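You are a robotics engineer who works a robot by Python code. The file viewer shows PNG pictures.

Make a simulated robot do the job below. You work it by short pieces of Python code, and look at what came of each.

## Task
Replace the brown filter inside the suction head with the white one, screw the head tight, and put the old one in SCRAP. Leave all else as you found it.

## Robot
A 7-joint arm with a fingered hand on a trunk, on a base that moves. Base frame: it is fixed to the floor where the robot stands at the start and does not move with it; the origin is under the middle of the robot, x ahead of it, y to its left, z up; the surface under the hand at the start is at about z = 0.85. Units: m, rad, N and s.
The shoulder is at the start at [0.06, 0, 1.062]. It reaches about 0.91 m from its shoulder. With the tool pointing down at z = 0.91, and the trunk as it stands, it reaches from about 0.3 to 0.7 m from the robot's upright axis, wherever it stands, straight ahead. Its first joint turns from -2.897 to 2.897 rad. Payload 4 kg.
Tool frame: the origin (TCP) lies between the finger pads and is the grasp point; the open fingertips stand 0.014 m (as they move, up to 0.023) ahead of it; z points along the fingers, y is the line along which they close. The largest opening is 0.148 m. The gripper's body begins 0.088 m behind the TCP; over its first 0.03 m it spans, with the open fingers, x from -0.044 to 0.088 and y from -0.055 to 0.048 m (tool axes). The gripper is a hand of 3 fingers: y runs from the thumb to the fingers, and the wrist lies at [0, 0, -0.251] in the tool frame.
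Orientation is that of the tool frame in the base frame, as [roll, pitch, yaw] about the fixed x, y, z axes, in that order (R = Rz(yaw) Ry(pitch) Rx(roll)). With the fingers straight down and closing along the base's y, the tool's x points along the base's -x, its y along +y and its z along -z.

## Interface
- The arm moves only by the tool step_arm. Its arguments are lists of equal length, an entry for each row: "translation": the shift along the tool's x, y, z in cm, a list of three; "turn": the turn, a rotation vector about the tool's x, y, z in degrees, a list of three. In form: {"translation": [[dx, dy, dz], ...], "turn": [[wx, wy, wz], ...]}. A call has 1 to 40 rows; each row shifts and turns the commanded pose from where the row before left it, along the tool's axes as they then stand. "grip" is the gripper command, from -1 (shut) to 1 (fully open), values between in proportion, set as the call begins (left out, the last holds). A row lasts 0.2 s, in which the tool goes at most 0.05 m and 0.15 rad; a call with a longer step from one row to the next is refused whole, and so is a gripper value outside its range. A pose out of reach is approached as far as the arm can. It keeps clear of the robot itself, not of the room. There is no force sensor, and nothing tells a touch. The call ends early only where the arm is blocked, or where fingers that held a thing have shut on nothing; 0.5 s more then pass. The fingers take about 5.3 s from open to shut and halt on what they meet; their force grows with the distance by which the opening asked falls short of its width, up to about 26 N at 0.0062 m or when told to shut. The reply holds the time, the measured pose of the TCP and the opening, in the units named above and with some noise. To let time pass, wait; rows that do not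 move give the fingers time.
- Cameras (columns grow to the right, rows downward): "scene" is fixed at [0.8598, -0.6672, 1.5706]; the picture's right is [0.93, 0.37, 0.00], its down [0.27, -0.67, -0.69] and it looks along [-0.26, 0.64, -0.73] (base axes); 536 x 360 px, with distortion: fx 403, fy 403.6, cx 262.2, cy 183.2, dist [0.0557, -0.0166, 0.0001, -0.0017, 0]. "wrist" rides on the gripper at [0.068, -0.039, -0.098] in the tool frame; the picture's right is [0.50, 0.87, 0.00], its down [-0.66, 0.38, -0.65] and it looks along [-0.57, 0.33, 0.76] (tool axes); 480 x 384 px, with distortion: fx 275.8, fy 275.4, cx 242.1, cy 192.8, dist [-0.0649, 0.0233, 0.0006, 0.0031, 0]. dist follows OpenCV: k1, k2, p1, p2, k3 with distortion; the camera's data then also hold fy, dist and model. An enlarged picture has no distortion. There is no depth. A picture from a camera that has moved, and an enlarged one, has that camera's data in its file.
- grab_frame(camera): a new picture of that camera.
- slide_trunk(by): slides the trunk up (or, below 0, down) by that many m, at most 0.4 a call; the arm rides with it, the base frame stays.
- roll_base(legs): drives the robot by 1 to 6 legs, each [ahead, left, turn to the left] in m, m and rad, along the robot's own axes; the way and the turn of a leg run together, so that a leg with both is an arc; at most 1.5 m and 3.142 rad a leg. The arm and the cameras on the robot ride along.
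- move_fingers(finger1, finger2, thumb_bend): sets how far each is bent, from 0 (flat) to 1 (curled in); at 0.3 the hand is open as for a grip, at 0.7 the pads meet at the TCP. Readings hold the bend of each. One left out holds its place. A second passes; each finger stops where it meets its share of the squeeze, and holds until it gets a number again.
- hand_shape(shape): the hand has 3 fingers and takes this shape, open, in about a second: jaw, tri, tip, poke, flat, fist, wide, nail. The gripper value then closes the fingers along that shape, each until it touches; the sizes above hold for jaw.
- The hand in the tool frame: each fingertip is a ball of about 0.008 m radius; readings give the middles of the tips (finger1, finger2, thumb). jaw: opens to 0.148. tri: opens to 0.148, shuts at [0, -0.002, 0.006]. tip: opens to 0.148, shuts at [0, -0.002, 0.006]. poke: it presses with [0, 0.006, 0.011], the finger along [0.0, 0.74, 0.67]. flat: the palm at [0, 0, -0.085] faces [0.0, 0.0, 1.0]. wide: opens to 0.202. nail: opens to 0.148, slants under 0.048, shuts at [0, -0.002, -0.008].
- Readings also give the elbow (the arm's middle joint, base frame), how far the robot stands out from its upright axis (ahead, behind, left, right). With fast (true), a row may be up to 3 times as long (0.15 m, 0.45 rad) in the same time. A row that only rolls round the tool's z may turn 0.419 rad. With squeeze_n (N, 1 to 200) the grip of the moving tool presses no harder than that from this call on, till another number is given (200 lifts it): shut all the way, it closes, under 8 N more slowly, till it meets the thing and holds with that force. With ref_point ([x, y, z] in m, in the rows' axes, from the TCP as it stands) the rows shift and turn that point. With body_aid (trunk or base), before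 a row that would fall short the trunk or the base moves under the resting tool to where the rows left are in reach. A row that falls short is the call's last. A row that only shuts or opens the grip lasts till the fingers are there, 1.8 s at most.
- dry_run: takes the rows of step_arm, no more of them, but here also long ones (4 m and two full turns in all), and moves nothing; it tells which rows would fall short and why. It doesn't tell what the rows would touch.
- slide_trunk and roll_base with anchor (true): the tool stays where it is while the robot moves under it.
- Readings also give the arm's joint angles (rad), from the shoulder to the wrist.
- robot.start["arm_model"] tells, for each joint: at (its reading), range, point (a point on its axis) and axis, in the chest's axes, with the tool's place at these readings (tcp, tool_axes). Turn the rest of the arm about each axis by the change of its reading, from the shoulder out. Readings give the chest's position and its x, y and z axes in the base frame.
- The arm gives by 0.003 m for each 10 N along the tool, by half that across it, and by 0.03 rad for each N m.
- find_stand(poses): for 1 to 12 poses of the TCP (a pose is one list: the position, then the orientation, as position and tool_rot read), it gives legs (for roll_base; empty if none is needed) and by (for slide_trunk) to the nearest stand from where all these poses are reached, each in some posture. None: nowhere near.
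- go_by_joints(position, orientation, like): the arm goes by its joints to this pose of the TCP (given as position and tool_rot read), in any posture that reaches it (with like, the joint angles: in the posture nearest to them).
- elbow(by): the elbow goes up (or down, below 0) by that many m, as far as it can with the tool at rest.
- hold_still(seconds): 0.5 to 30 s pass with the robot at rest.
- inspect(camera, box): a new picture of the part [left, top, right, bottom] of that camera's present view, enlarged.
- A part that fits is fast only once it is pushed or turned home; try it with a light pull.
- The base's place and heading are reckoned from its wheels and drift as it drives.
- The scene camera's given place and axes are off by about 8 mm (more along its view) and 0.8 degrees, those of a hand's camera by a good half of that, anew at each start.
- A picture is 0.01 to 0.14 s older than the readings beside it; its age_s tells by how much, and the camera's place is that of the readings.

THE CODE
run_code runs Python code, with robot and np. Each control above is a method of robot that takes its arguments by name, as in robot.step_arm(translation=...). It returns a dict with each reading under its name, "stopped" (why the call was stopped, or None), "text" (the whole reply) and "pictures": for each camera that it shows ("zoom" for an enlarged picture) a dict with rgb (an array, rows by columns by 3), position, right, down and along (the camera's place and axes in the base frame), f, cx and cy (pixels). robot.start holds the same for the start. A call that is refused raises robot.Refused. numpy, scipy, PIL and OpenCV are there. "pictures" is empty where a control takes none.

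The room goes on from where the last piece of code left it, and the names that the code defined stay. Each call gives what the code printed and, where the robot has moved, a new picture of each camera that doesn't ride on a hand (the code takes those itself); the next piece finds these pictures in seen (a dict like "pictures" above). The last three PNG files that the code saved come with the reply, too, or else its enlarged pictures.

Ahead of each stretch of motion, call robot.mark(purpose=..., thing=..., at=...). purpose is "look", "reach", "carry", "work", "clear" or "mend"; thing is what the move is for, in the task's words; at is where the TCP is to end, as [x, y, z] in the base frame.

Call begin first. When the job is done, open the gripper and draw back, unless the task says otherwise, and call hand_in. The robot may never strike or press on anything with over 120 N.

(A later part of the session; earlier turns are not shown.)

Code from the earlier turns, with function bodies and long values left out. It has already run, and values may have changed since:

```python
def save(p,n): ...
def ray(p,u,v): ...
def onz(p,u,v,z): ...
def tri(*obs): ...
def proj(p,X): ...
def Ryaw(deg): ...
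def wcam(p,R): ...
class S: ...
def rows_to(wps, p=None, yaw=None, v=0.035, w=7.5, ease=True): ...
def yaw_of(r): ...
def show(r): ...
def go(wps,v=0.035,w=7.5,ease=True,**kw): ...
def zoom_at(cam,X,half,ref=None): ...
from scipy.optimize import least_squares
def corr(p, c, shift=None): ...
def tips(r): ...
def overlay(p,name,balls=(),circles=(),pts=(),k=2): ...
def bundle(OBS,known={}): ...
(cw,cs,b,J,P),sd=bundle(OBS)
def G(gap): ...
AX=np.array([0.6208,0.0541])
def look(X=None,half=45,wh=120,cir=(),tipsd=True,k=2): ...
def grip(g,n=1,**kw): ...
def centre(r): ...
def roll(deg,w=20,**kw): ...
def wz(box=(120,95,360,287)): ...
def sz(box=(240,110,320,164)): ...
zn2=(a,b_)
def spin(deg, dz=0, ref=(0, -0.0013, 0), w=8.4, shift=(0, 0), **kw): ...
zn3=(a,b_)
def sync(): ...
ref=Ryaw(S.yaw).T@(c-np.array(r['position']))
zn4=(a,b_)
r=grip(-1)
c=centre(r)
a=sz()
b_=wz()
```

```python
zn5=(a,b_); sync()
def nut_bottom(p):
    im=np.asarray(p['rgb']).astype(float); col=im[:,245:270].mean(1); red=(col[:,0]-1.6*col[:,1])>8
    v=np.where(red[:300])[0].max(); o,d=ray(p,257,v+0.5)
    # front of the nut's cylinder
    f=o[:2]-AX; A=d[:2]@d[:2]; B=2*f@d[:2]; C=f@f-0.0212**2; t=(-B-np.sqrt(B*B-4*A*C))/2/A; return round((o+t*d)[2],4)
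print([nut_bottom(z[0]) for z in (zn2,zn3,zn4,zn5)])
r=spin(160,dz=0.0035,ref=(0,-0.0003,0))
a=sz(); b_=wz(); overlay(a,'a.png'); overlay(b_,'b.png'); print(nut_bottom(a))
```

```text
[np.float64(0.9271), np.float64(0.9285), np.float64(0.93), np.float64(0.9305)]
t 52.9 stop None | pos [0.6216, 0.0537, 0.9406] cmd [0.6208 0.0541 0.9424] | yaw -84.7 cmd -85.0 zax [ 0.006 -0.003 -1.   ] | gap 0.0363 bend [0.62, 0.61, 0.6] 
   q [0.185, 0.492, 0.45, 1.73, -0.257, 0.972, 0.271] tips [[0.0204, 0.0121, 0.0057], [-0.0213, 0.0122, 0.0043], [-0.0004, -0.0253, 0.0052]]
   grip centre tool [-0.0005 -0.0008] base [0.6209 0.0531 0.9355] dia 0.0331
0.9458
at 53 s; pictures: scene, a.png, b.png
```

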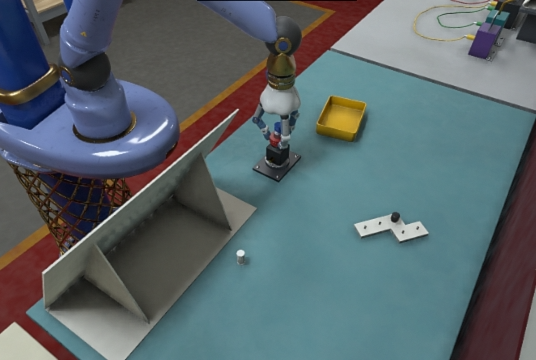

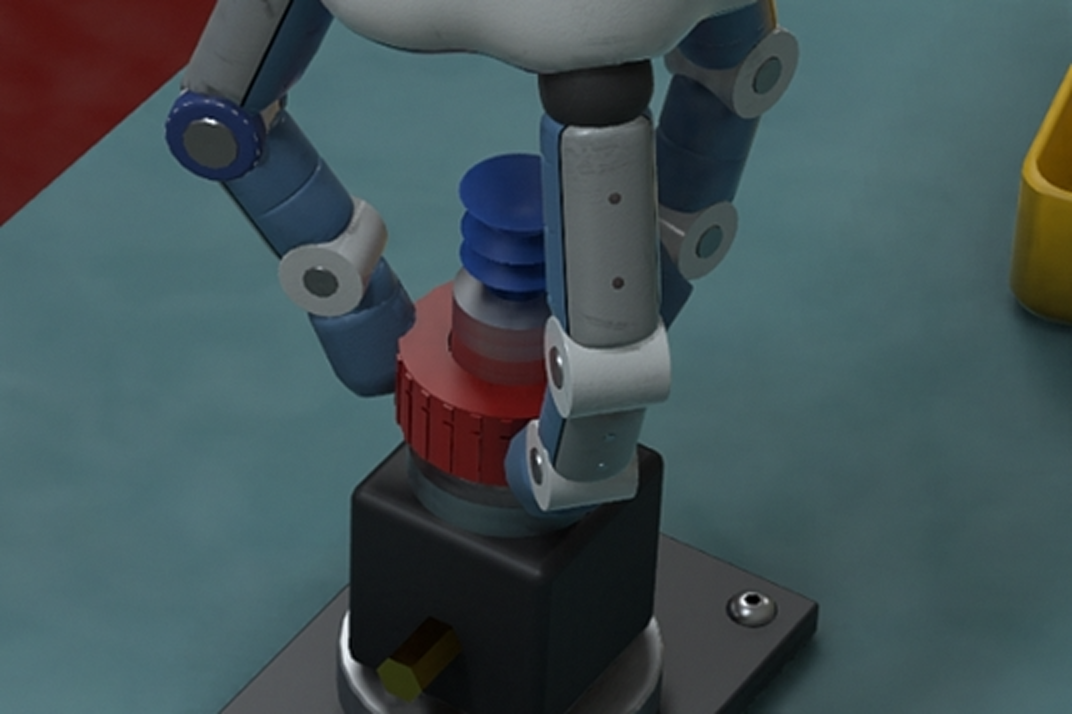

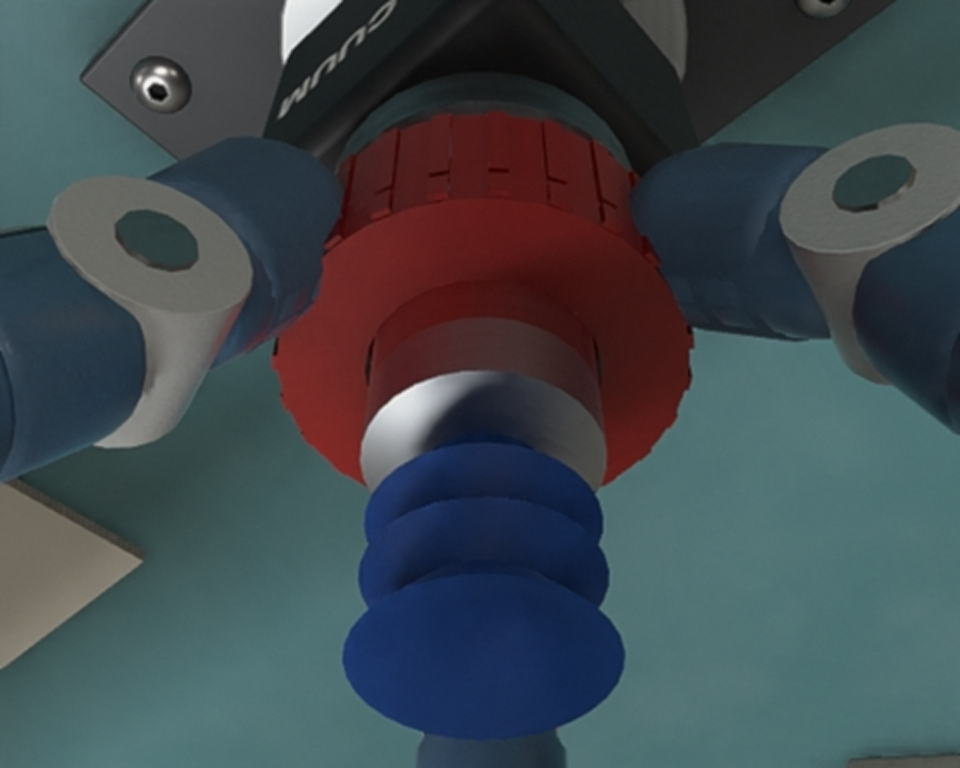

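```python
r=spin(165,dz=0.0012,ref=(0,-0.0003,0))
a=sz(); b_=wz(); overlay(a,'a.png'); overlay(b_,'b.png'); print(nut_bottom(a))
```

```text
t 57.4 stop None | pos [0.6198, 0.0547, 0.9416] cmd [0.6202 0.0541 0.9436] | yaw 80.2 cmd 80.0 zax [-0.004 -0.001 -1.   ] | gap 0.0354 bend [0.62, 0.61, 0.6] 
   q [0.602, 0.726, 1.096, 1.726, -0.707, 1.145, -2.265] tips [[0.0198, 0.0132, 0.0058], [-0.0206, 0.0123, 0.0057], [-0.0004, -0.0253, 0.0052]]
   grip centre tool [-0.0001 -0.0009] base [0.6207 0.0546 0.936 ] dia 0.0328
0.9314
at 57 s; pictures: scene, a.png, b.png
```

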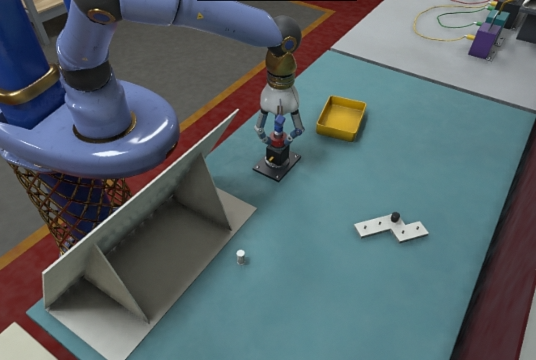

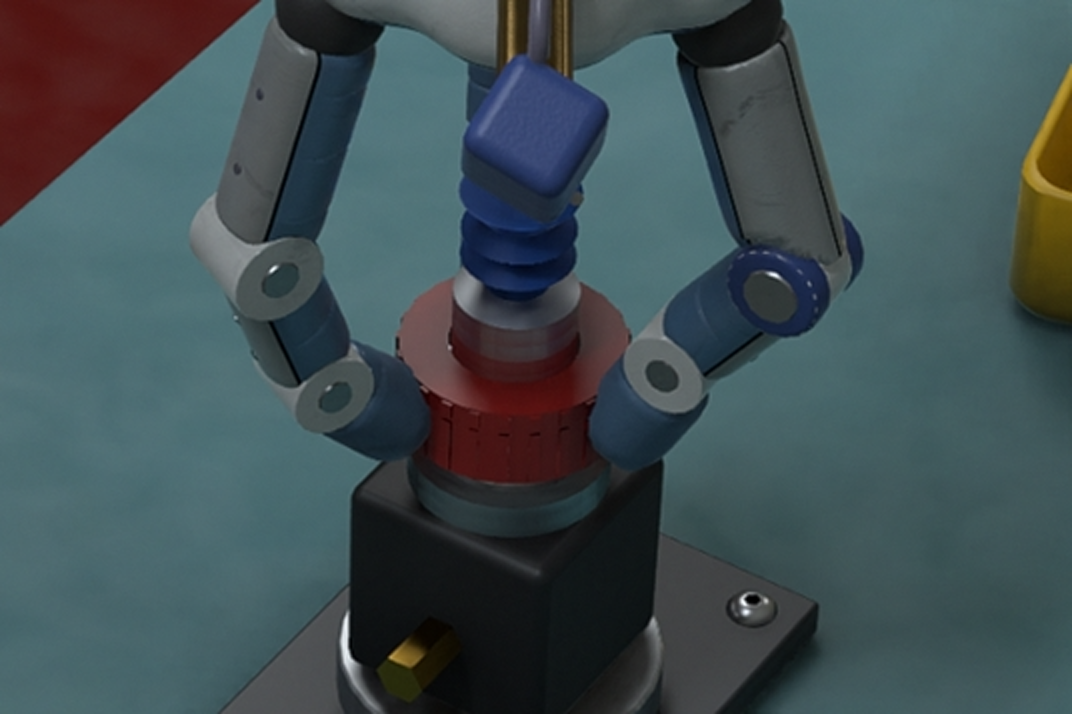

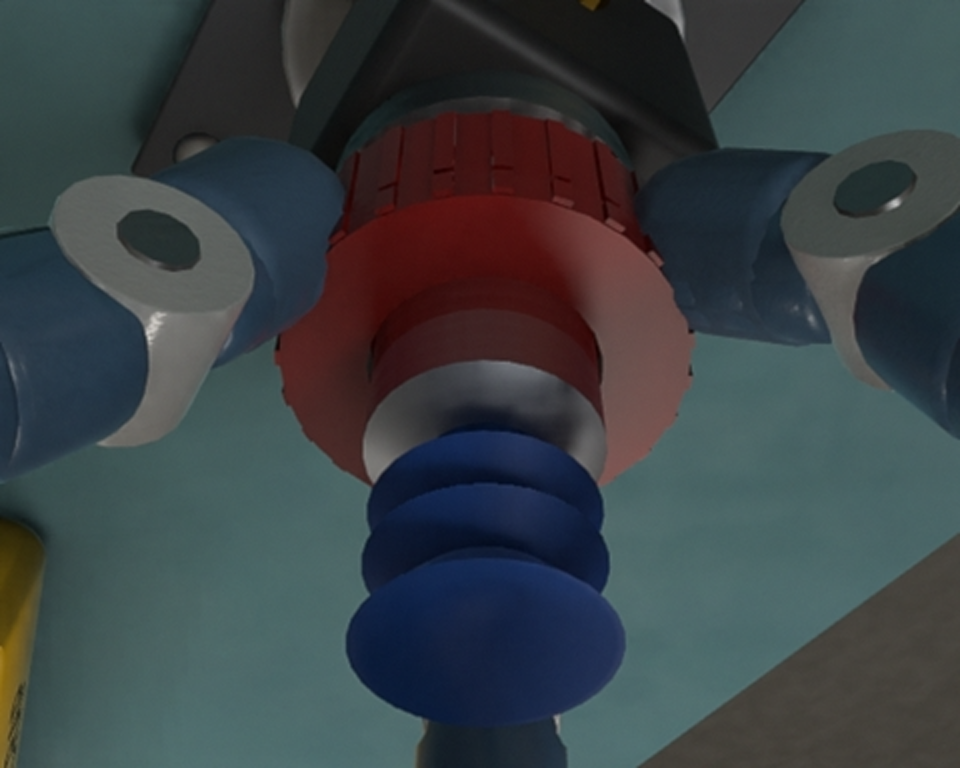

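```python
r=grip(G(0.054))
r=roll(-325,w=23)
sync()
r=go([((0.6205,0.0539,0.9425),-245)],ease=False,grip=G(0.05))
r=grip(-1); c=centre(r); sync()
ref=Ryaw(S.yaw).T@(c-np.array(r['position'])); ref[2]=0; print(ref)
r=spin(205,dz=0.0038,ref=ref*0.7)
a=sz(); b_=wz(); overlay(a,'a.png'); overlay(b_,'b.png'); print(nut_bottom(a))
```

```text
t 58.8 stop None | pos [0.6206, 0.0534, 0.948] cmd [0.6202 0.0541 0.9436] | yaw 80.1 cmd 80.0 zax [ 0.    -0.003 -1.   ] | gap 0.0553 bend [0.55, 0.55, 0.55] 
   q [0.604, 0.721, 1.101, 1.717, -0.7, 1.154, -2.267] tips [[0.0301, 0.0184, 0.0063], [-0.0307, 0.0185, 0.0056], [-0.0003, -0.0352, 0.0061]]
t 62.5 stop None | pos [0.62, 0.0539, 0.9473] cmd [0.6202 0.0541 0.9436] | yaw -244.7 cmd -245.0 zax [-0.001 -0.    -1.   ] | gap 0.0553 bend [0.55, 0.55, 0.55] 
   q [-0.243, 0.454, -0.11, 1.719, 0.059, 0.972, 2.813] tips [[0.0301, 0.0184, 0.0063], [-0.0307, 0.0185, 0.0056], [-0.0003, -0.0352, 0.0061]]
t 63.3 stop None | pos [0.6208, 0.0535, 0.941] cmd [0.6205 0.0539 0.9425] | yaw -244.9 cmd -245.0 zax [-0.001 -0.    -1.   ] | gap 0.0473 bend [0.57, 0.57, 0.57] 
   q [-0.243, 0.461, -0.11, 1.723, 0.059, 0.962, 2.813] tips [[0.0285, 0.0162, 0.0065], [-0.0277, 0.016, 0.006], [0.0003, -0.0313, 0.0061]]
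t 64.5 stop None | pos [0.6218, 0.0552, 0.9413] cmd [0.6205 0.0539 0.9425] | yaw -244.9 cmd -245.0 zax [-0.001 -0.    -1.   ] | gap 0.0337 bend [0.61, 0.61, 0.61] 
   q [-0.244, 0.461, -0.11, 1.723, 0.059, 0.96, 2.813] tips [[0.0218, 0.0125, 0.0063], [-0.0215, 0.0118, 0.005], [-0.0002, -0.0239, 0.0063]]
   grip centre tool [0.0003 0.0006] base [0.6214 0.0546 0.9354] dia 0.0331
[0.0003 0.0006 0.    ]
t 70.1 stop None | pos [0.6207, 0.054, 0.9416] cmd [0.6214 0.0543 0.9451] | yaw -39.6 cmd -40.0 zax [-0.002 -0.002 -1.   ] | gap 0.0333 bend [0.61, 0.61, 0.61] 
   q [0.333, 0.534, 0.651, 1.724, -0.375, 1.011, -0.424] tips [[0.022, 0.0123, 0.0066], [-0.0209, 0.0128, 0.0048], [0.0003, -0.0224, 0.0056]]
   grip centre tool [0.0004 0.0017] base [0.6214 0.0555 0.9359] dia 0.0321
0.9319
at 70 s; pictures: scene, a.png, b.png
```

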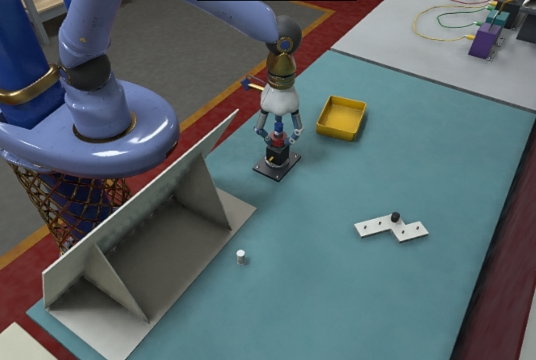

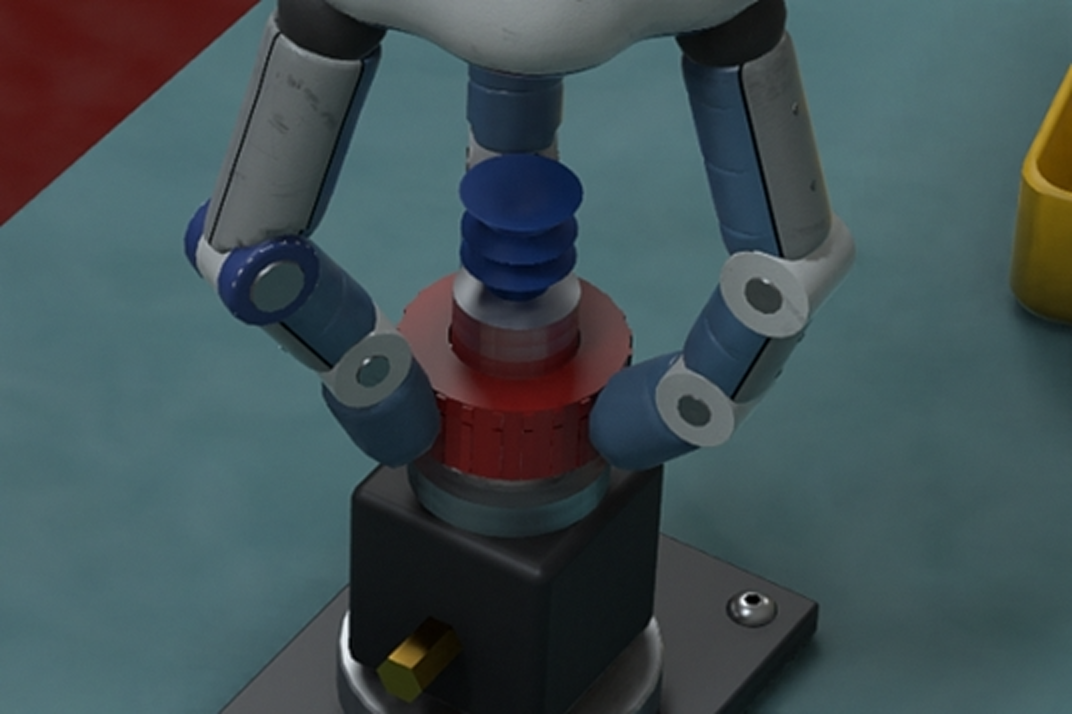

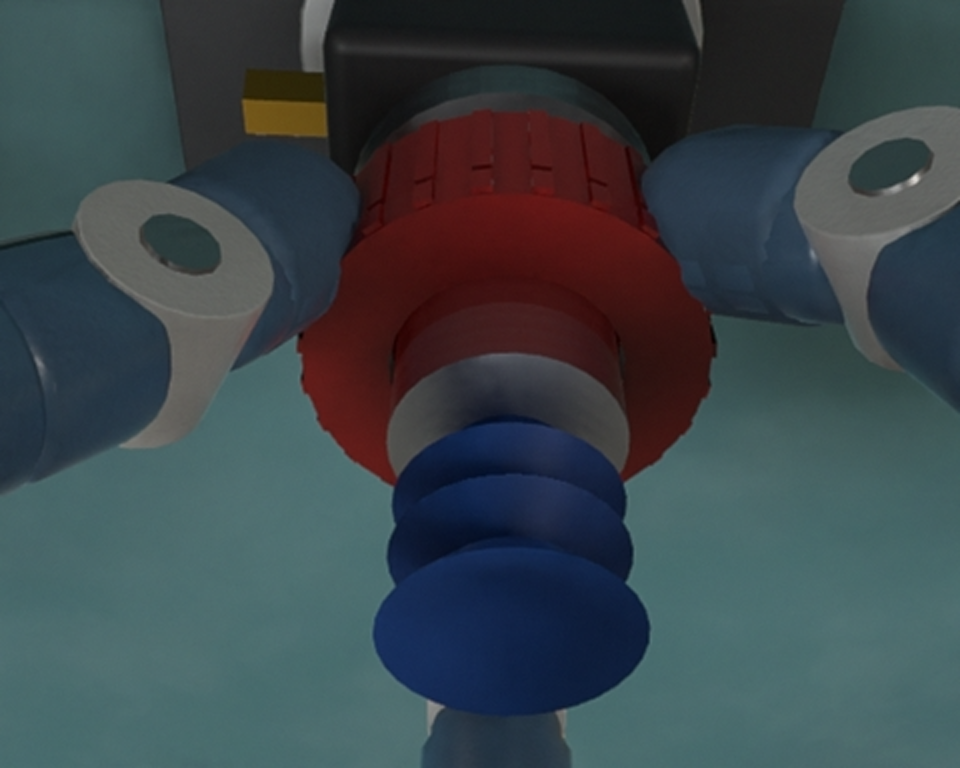

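```python
r=spin(120,dz=0.0008,ref=(0.0003,0.001,0))
a=sz(); b_=wz(); overlay(a,'a.png'); overlay(b_,'b.png'); print(nut_bottom(a))
```

```text
t 73.6 stop None | pos [0.6214, 0.0552, 0.9431] cmd [0.6229 0.0554 0.9459] | yaw 80.2 cmd 80.0 zax [ 0.005 -0.002 -1.   ] | gap 0.033 bend [0.61, 0.62, 0.61] 
   q [0.604, 0.728, 1.101, 1.724, -0.714, 1.141, -2.257] tips [[0.022, 0.0123, 0.0066], [-0.0208, 0.0126, 0.0055], [0.0004, -0.0237, 0.0068]]
   grip centre tool [0.0005 0.0007] base [0.6206 0.0548 0.9368] dia 0.0328
0.9324
at 74 s; pictures: scene, a.png, b.png
```

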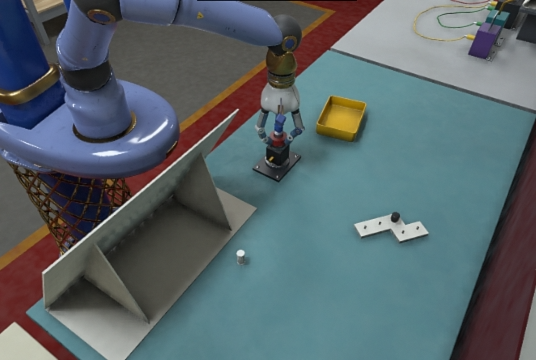

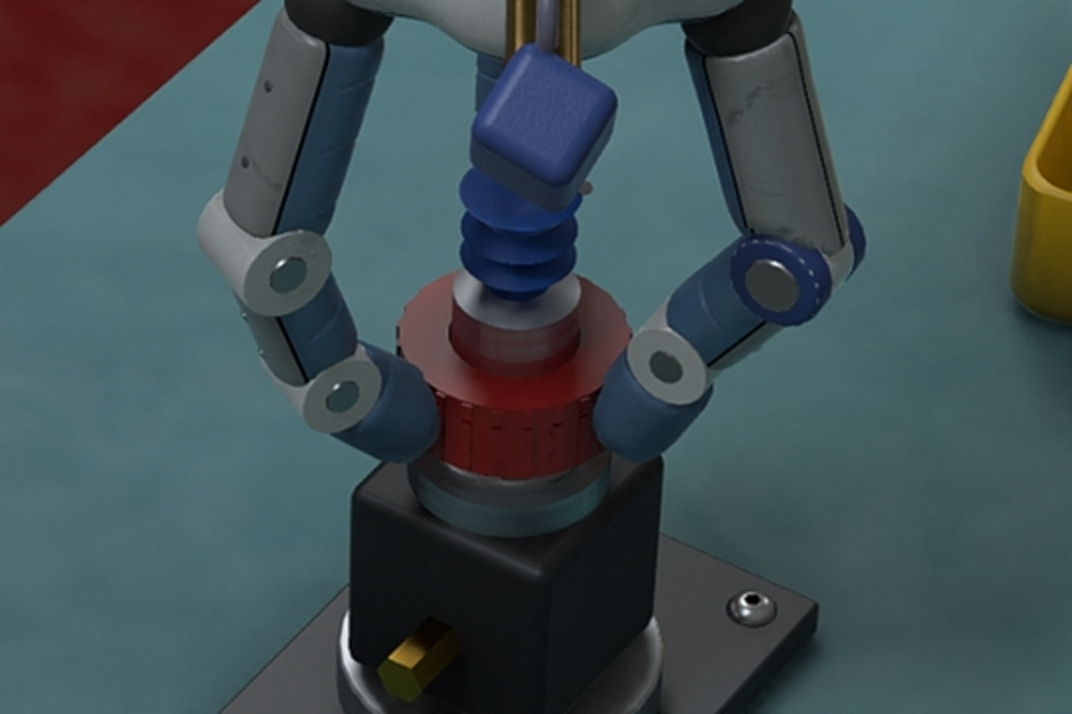

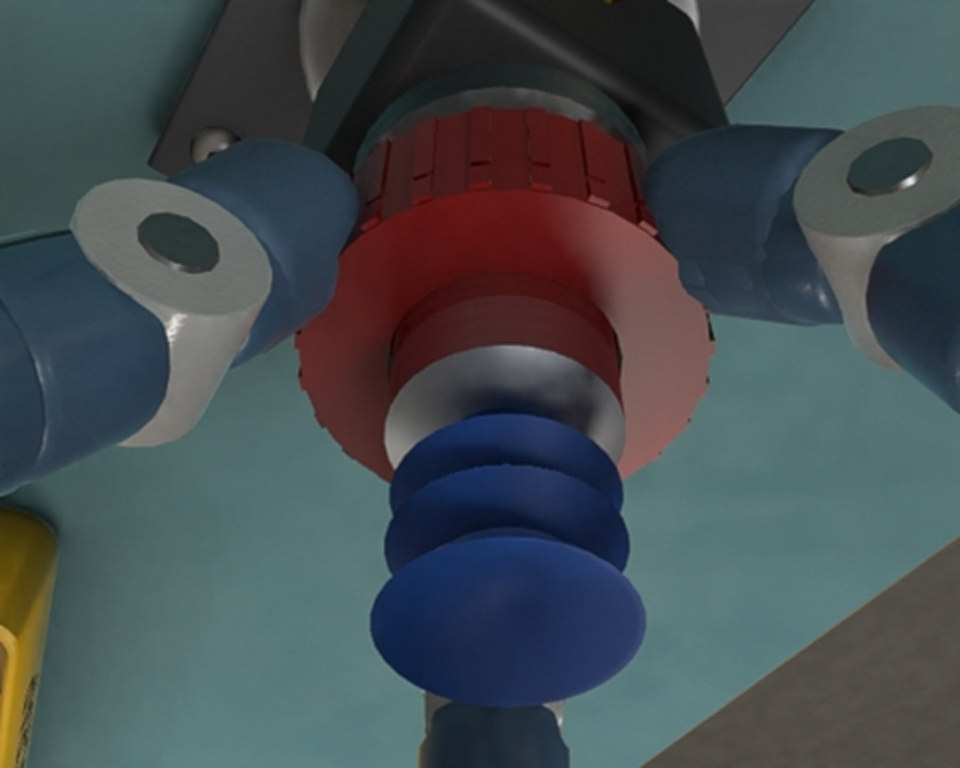

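```python
r=grip(G(0.054))
r=roll(-325,w=23)
sync()
r=go([((0.6205,0.0539,0.944),-245)],ease=False,grip=G(0.05))
r=grip(-1); c=centre(r); sync()
ref=Ryaw(S.yaw).T@(c-np.array(r['position'])); ref[2]=0; print(ref)
r=spin(205,dz=0.0038,ref=ref*0.7)
a=sz(); b_=wz(); overlay(a,'a.png'); overlay(b_,'b.png'); print(nut_bottom(a))
```

```text
t 75.0 stop None | pos [0.6211, 0.0546, 0.9472] cmd [0.6229 0.0554 0.9459] | yaw 80.1 cmd 80.0 zax [ 0.007 -0.    -1.   ] | gap 0.0554 bend [0.56, 0.55, 0.55] 
   q [0.606, 0.723, 1.107, 1.719, -0.707, 1.15, -2.262] tips [[0.03, 0.017, 0.0061], [-0.0299, 0.0179, 0.0064], [-0.0007, -0.0354, 0.005]]
t 79.0 stop None | pos [0.6206, 0.0542, 0.9474] cmd [0.6229 0.0554 0.9459] | yaw -245.0 cmd -245.0 zax [ 0.002  0.003 -1.   ] | gap 0.0554 bend [0.56, 0.55, 0.55] 
   q [-0.251, 0.449, -0.122, 1.719, 0.068, 0.974, 2.81] tips [[0.03, 0.017, 0.0061], [-0.0299, 0.0179, 0.0064], [0.0002, -0.035, 0.0058]]
t 79.7 stop None | pos [0.6209, 0.055, 0.9443] cmd [0.6205 0.0539 0.944 ] | yaw -245.0 cmd -245.0 zax [ 0.002  0.003 -1.   ] | gap 0.0491 bend [0.59, 0.59, 0.56] 
   q [-0.251, 0.456, -0.122, 1.723, 0.068, 0.965, 2.808] tips [[0.0253, 0.0138, 0.0054], [-0.0248, 0.0136, 0.0053], [-0.0006, -0.0313, 0.0047]]
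t 80.9 stop None | pos [0.6212, 0.055, 0.9438] cmd [0.6205 0.0539 0.944 ] | yaw -245.0 cmd -245.0 zax [ 0.002  0.003 -1.   ] | gap 0.0362 bend [0.61, 0.62, 0.6] 
   q [-0.251, 0.456, -0.122, 1.723, 0.068, 0.963, 2.808] tips [[0.0223, 0.0134, 0.0052], [-0.0208, 0.0127, 0.0051], [0.0002, -0.0253, 0.0064]]
   grip centre tool [ 0.001  -0.0001] base [0.6217 0.0542 0.9382] dia 0.0345
[ 0.001  -0.0001  0.    ]
t 86.6 stop None | pos [0.6208, 0.0533, 0.9503] cmd [0.6221 0.054  0.9476] | yaw -39.5 cmd -40.0 zax [ 0.001 -0.003 -1.   ] | gap 0.0371 bend [0.6, 0.63, 0.6] 
   q [0.339, 0.531, 0.663, 1.71, -0.375, 1.03, -0.426] tips [[0.0241, 0.0131, 0.0058], [-0.0188, 0.0129, 0.0057], [0.0004, -0.0235, 0.0047]]
   grip centre tool [0.0027 0.001 ] base [0.6193 0.0558 0.9449] dia 0.0332
0.9401
at 87 s; pictures: scene, a.png, b.png
```

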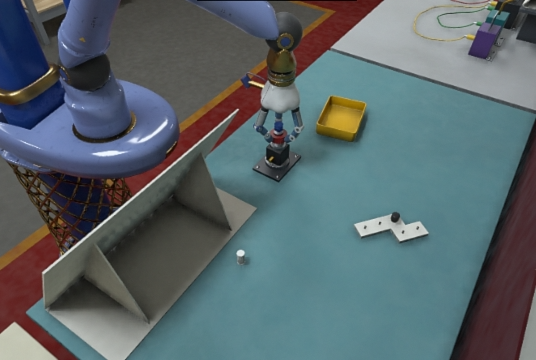

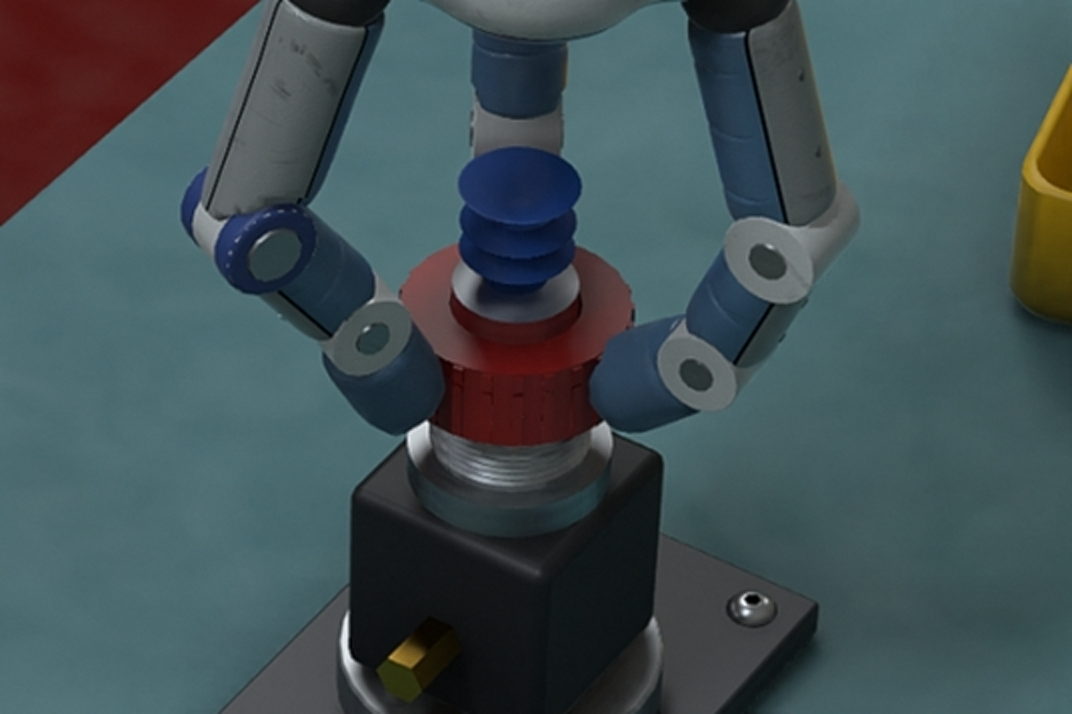

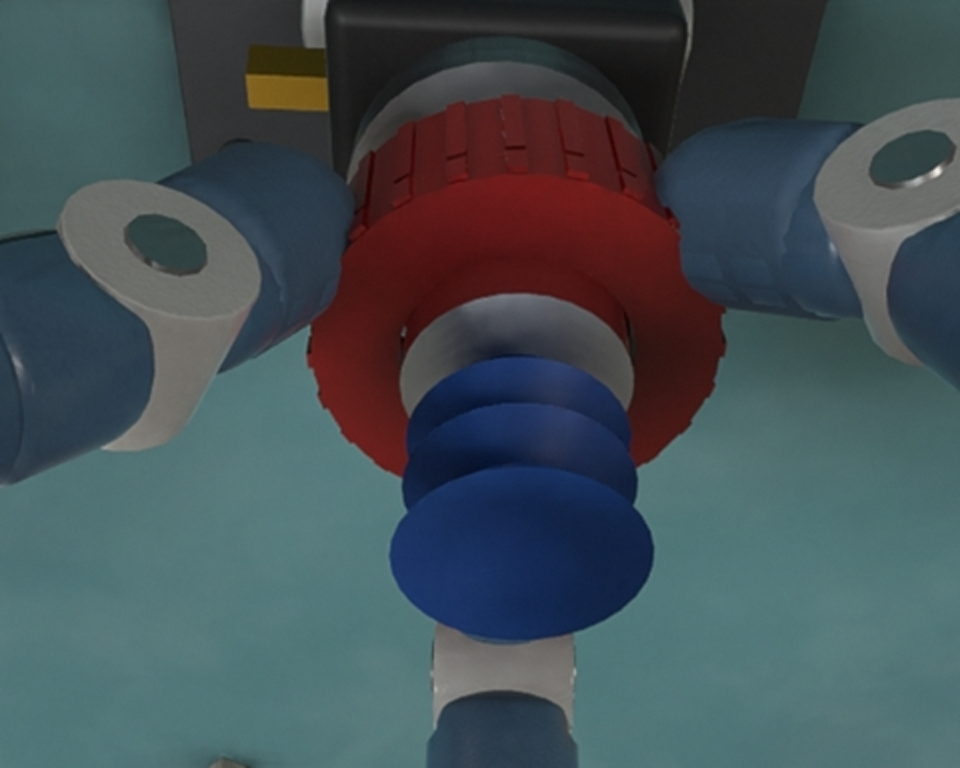

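```python
zn6=(a,b_); r6=S.r
def t2(z,s,w): return tri((z[0],(s[0]+.5)/2-.5,(s[1]+.5)/2-.5),(z[1],(w[0]+.5)/2-.5,(w[1]+.5)/2-.5))
print(t2(zn2,(521,192),(484,676)),t2(zn4,(521,192),(494,649)),t2(zn5,(521,192),(490,668)),sep='\n')
print('now',t2(zn6,(520,185),(521.5,553.5)))
def fitc(obs,x0,fix={}):
    # horizontal circle (x,y,z,r) through rim pixels (given in the 2x pictures)
    free=[i for i in range(4) if i not in fix]
    def full(x):
        y=np.array(x0,float); y[free]=x
        for i,v in fix.items(): y[i]=v
        return y
    def f(x):
        y=full(x); return [np.linalg.norm(onz(p,(u+.5)/2-.5,(v+.5)/2-.5,y[2])[:2]-y[:2])-y[3] for p,pts in obs for u,v in pts]
    s=least_squares(f,np.array(x0,float)[free],x_scale=0.001); return full(s.x),round(float(np.abs(s.fun).max()),5)
print('nut top now',fitc([(zn6[0],[(517,375),(460,363),(590,357),(632,310),(402,292),(445,250),(590,255)]),(zn6[1],[(515,175),(400,203),(640,207),(313,340),(720,330),(380,462),(660,452)])],[*AX,0.956,0.021]))
print('nut top zn2',fitc([(zn2[0],[(513,432),(450,420),(628,362),(400,350),(430,308),(600,314)]),(zn2[1],[(484,197),(370,227),(600,226),(282,360),(687,350),(340,458),(630,458)])],[*AX,0.944,0.021]))
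```

```text
(array([0.6212, 0.0536, 0.9816]), [0.0002, 0.0002])
(array([0.6208, 0.054 , 0.9812]), [0.0002, 0.0002])
(array([0.621 , 0.054 , 0.9813]), [0.0001, 0.0001])
now (array([0.62  , 0.0569, 0.9809]), [0.0003, 0.0003])
nut top now (array([0.6203, 0.0566, 0.9541, 0.0207]), 0.00134)
nut top zn2 (array([0.6209, 0.0533, 0.9436, 0.0209]), 0.00036)
at 87 s; pictures: none, as the robot has not moved
```

```python
sync()
NUT_SPOT=np.array([0.585,0.175])
robot.mark(purpose='carry',thing='red nut of the suction head',at=[*NUT_SPOT,0.865])
p=S.p+[0.0006,-0.0023,0]
r=go([(p+[0,0,0.002],-40),(p+[0,0,0.014],-40)],v=0.004); centre(r)
a=sz(); b_=wz(); overlay(a,'a.png'); overlay(b_,'b.png'); print(nut_bottom(a))
```

```text
t 88.2 stop None | pos [0.6225, 0.0501, 0.9633] cmd [0.6214 0.051  0.9643] | yaw -39.8 cmd -40.0 zax [ 0.001 -0.004 -1.   ] | gap 0.0369 bend [0.6, 0.62, 0.6] 
   q [0.349, 0.511, 0.668, 1.693, -0.358, 1.063, -0.442] tips [[0.0235, 0.0133, 0.006], [-0.0188, 0.0129, 0.0057], [0.0004, -0.0235, 0.0047]]
   grip centre tool [0.0025 0.0009] base [0.6212 0.0523 0.9578] dia 0.0329
0.9519
at 88 s; pictures: scene, a.png, b.png
```

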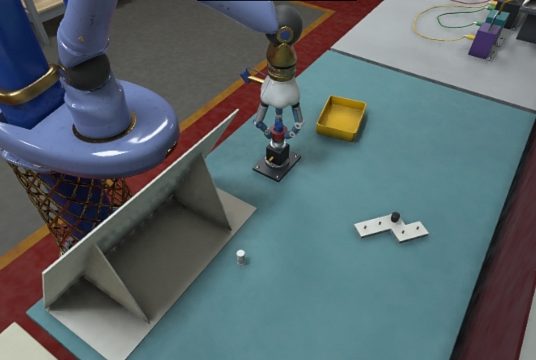

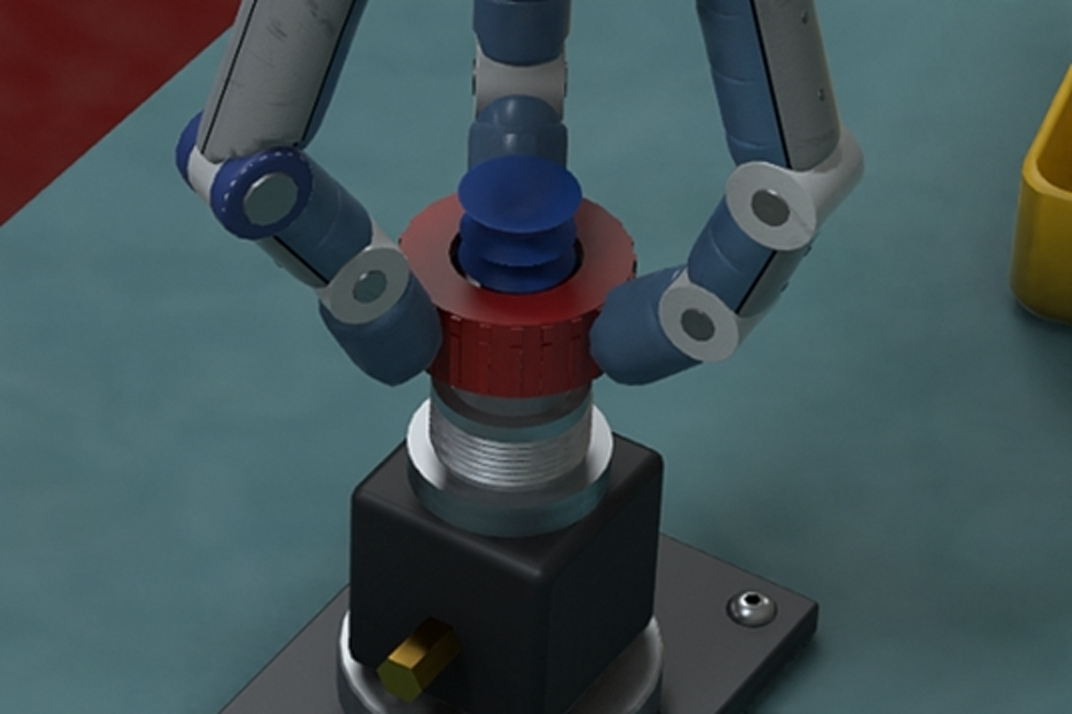

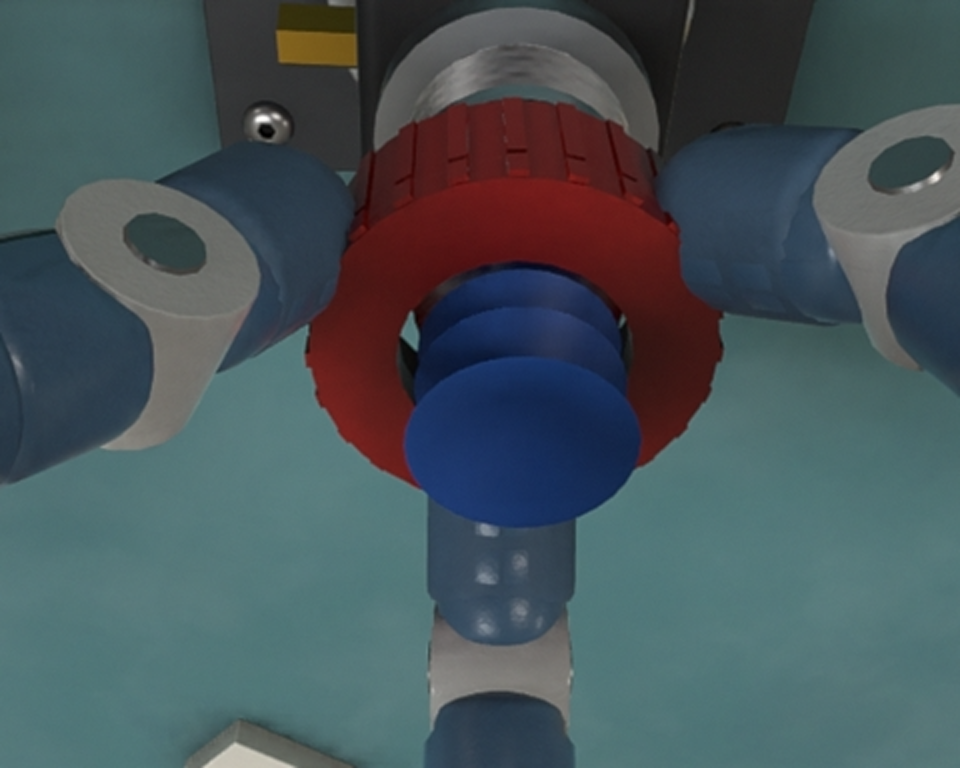

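```python
zn7=(a,b_); r7=S.r
print('cup',fitc([(a,[(458,194),(582,194),(520,156),(520,232)]),(b_,[(405,443),(640,438),(522,356),(524,527)])],[*AX,0.981,0.011]))
print('hole',fitc([(a,[(449,250),(584,254),(516,294)]),(b_,[(397,345),(633,340),(514,262),(440,283),(590,282)])],[*AX,0.967,0.012]))
print('nut top',fitc([(a,[(517,326),(445,310),(590,310),(635,262),(400,245),(440,202),(600,208)]),(b_,[(515,178),(400,205),(640,210),(311,345),(719,335),(380,467),(660,455)])],[*AX,0.967,0.021]))
```

```text
cup (array([0.621 , 0.0533, 0.9816, 0.0111]), 0.0002)
hole (array([0.6208, 0.0529, 0.9688, 0.0123]), 0.00029)
nut top (array([0.6209, 0.0527, 0.9685, 0.021 ]), 0.00116)
at 88 s; pictures: none, as the robot has not moved
```

```python
sync()
NUT_SPOT=np.array([0.58,0.185])
robot.mark(purpose='carry',thing='red nut of the suction head',at=[*NUT_SPOT,0.867])
p=S.p+[0,0.0006,0]
r=go([(p+[0,0,0.01],-40),(p+[0,0,0.05],-40)],v=0.008); centre(r)
a=sz((240,95,320,149)); b_=wz(); overlay(a,'a.png'); overlay(b_,'b.png')
```

```text
t 90.3 stop None | pos [0.6202, 0.0527, 1.0142] cmd [0.6225 0.0507 1.0133] | yaw -39.7 cmd -40.0 zax [ 0.001 -0.004 -1.   ] | gap 0.0368 bend [0.61, 0.62, 0.6] 
   q [0.361, 0.45, 0.691, 1.614, -0.307, 1.187, -0.48] tips [[0.0222, 0.0141, 0.0046], [-0.0207, 0.0128, 0.0044], [0.0006, -0.025, 0.0046]]
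   grip centre tool [0.0012 0.0002] base [0.6195 0.0536 1.0097] dia 0.0344
at 90 s; pictures: scene, a.png, b.png
```

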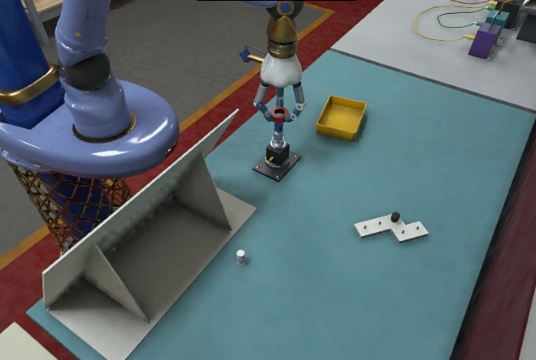

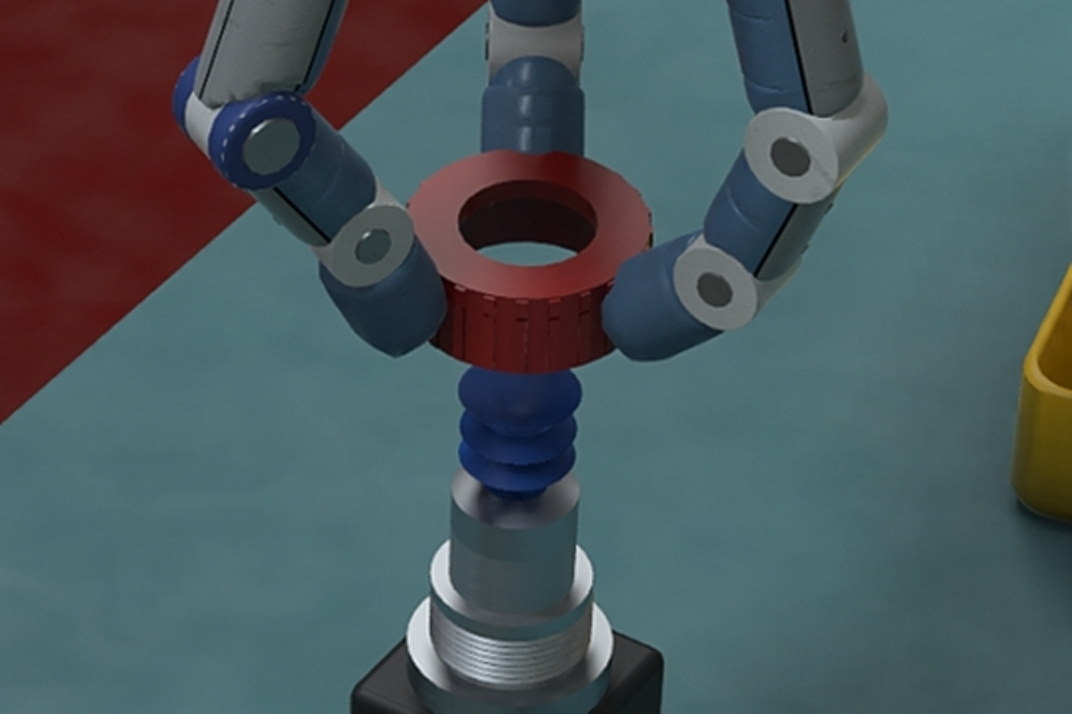

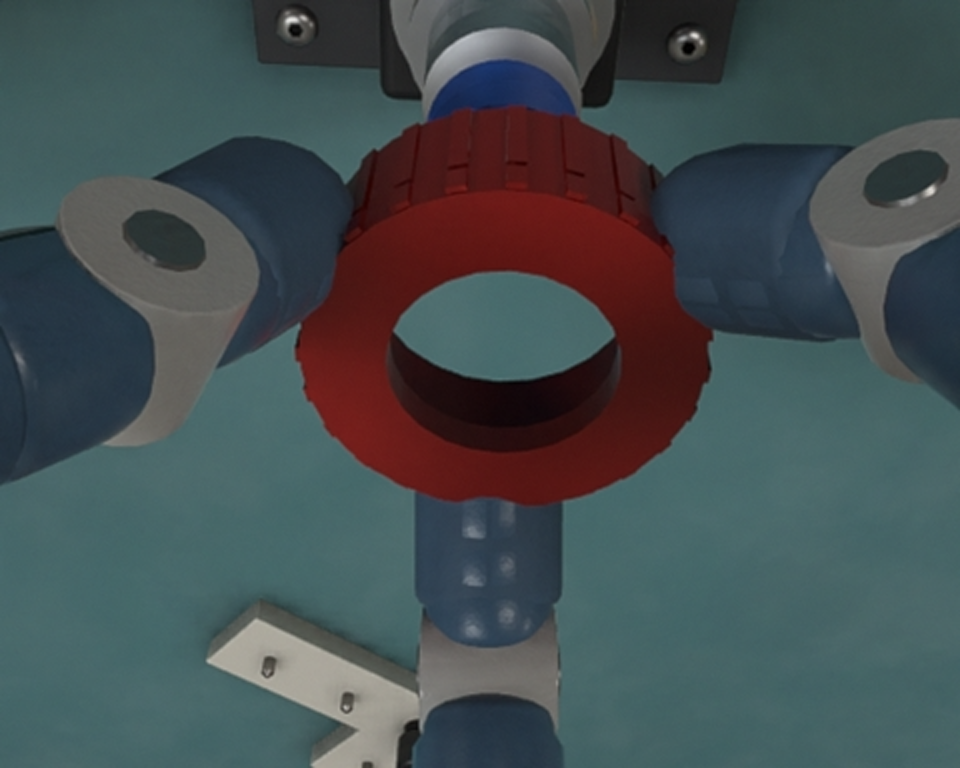

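```python
zn8=(a,b_); r8=S.r
print('hole',fitc([(a,[(458,221),(598,224),(528,181),(528,266)]),(b_,[(388,358),(622,355),(504,271),(506,452)])],[*AX,1.02,0.012]))
print('nut bottom',fitc([(a,[(525,373),(460,360),(590,361)]),(b_,[(510,108),(412,125),(605,133)])],[*AX,1.0,0.0213],{3:0.0213}))
for n,pts,z,rr in [('stem top',[(451,490),(580,492),(515,530)],0.961,0.0115),('flange top',[(430,572),(594,576),(512,626)],0.94,0.015),('flange bottom',[(431,586),(593,590),(512,639)],0.937,0.015),('collar top',[(407,638),(613,642),(510,708)],0.926,0.019)]:
    print(n,fitc([(a,pts)],[0.6209,0.0538,z,rr],{0:0.6209,1:0.0538}))
sync()
r=go([((0.60,0.125,1.01),-40),((0.583,0.177,0.97),-40),((*NUT_SPOT,0.92),-40),((*NUT_SPOT,0.875),-40)],v=0.03); centre(r)
a=corr(zoom_at('scene',[*NUT_SPOT,0.87],40),cs); b_=wz(); overlay(a,'a.png'); overlay(b_,'b.png')
```

```text
hole (array([0.6214, 0.0538, 1.0183, 0.0122]), 0.00044)
nut bottom (array([0.6212, 0.0533, 1.0027, 0.0213]), 0.00028)
stem top (array([0.6209, 0.0538, 0.9592, 0.0117]), 0.00011)
flange top (array([0.6209, 0.0538, 0.9395, 0.0151]), 9e-05)
flange bottom (array([0.6209, 0.0538, 0.9363, 0.0149]), 2e-05)
collar top (array([0.6209, 0.0538, 0.9233, 0.0192]), 8e-05)
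t 92.8 stop None | pos [0.5795, 0.1833, 0.8739] cmd [0.58  0.185 0.875] | yaw -39.7 cmd -40.0 zax [-0.001 -0.005 -1.   ] | gap 0.0371 bend [0.6, 0.62, 0.6] 
   q [0.014, 0.658, 0.62, 1.78, -0.489, 0.864, -0.044] tips [[0.0236, 0.014, 0.0047], [-0.0192, 0.0131, 0.005], [0.0, -0.0239, 0.005]]
   grip centre tool [0.0025 0.0009] base [0.5781 0.1855 0.869 ] dia 0.0338
at 93 s; pictures: scene, a.png, b.png
```

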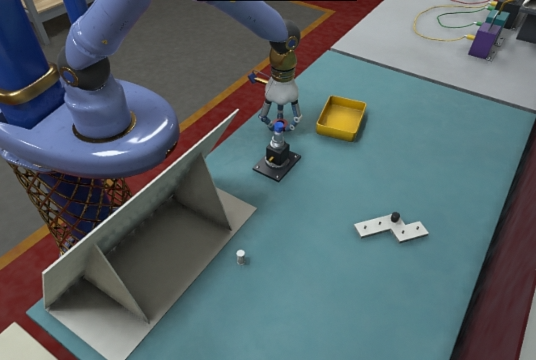

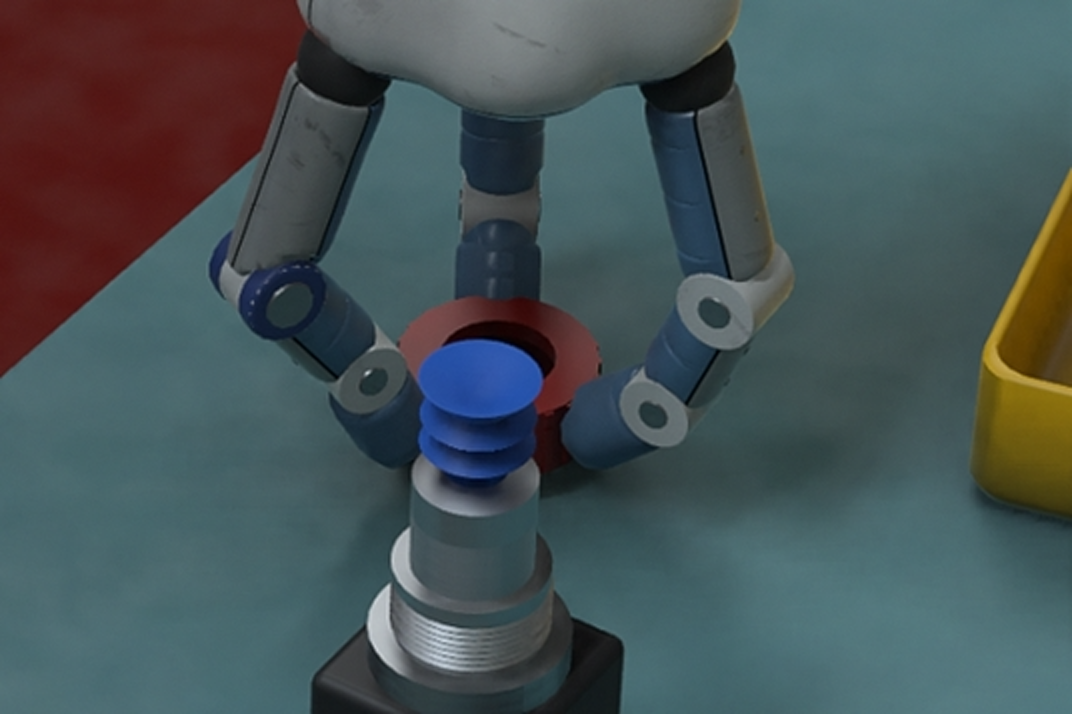

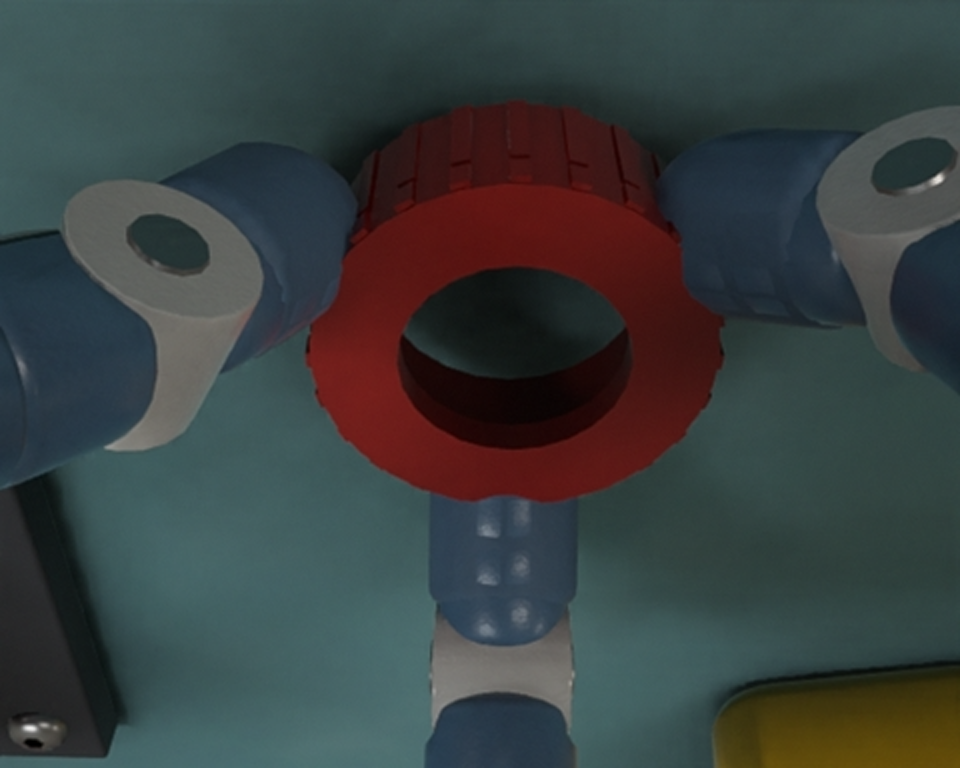

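```python
sync()
r=go([(S.p+[0,0,-0.0085],-40)],v=0.004); centre(r)
a=corr(zoom_at('scene',[*NUT_SPOT,0.87],40),cs); b_=wz(); overlay(a,'a.png'); overlay(b_,'b.png')
```

```text
t 94.3 stop None | pos [0.5811, 0.1846, 0.8658] cmd [0.5795 0.1833 0.8654] | yaw -39.8 cmd -40.0 zax [ 0.001 -0.004 -1.   ] | gap 0.038 bend [0.61, 0.62, 0.6] 
   q [0.005, 0.674, 0.609, 1.782, -0.499, 0.846, -0.037] tips [[0.0233, 0.0123, 0.0048], [-0.0205, 0.012, 0.0049], [-0.0002, -0.025, 0.0047]]
   grip centre tool [ 0.0015 -0.    ] base [0.58   0.1855 0.861 ] dia 0.0341
at 94 s; pictures: scene, a.png, b.png
```

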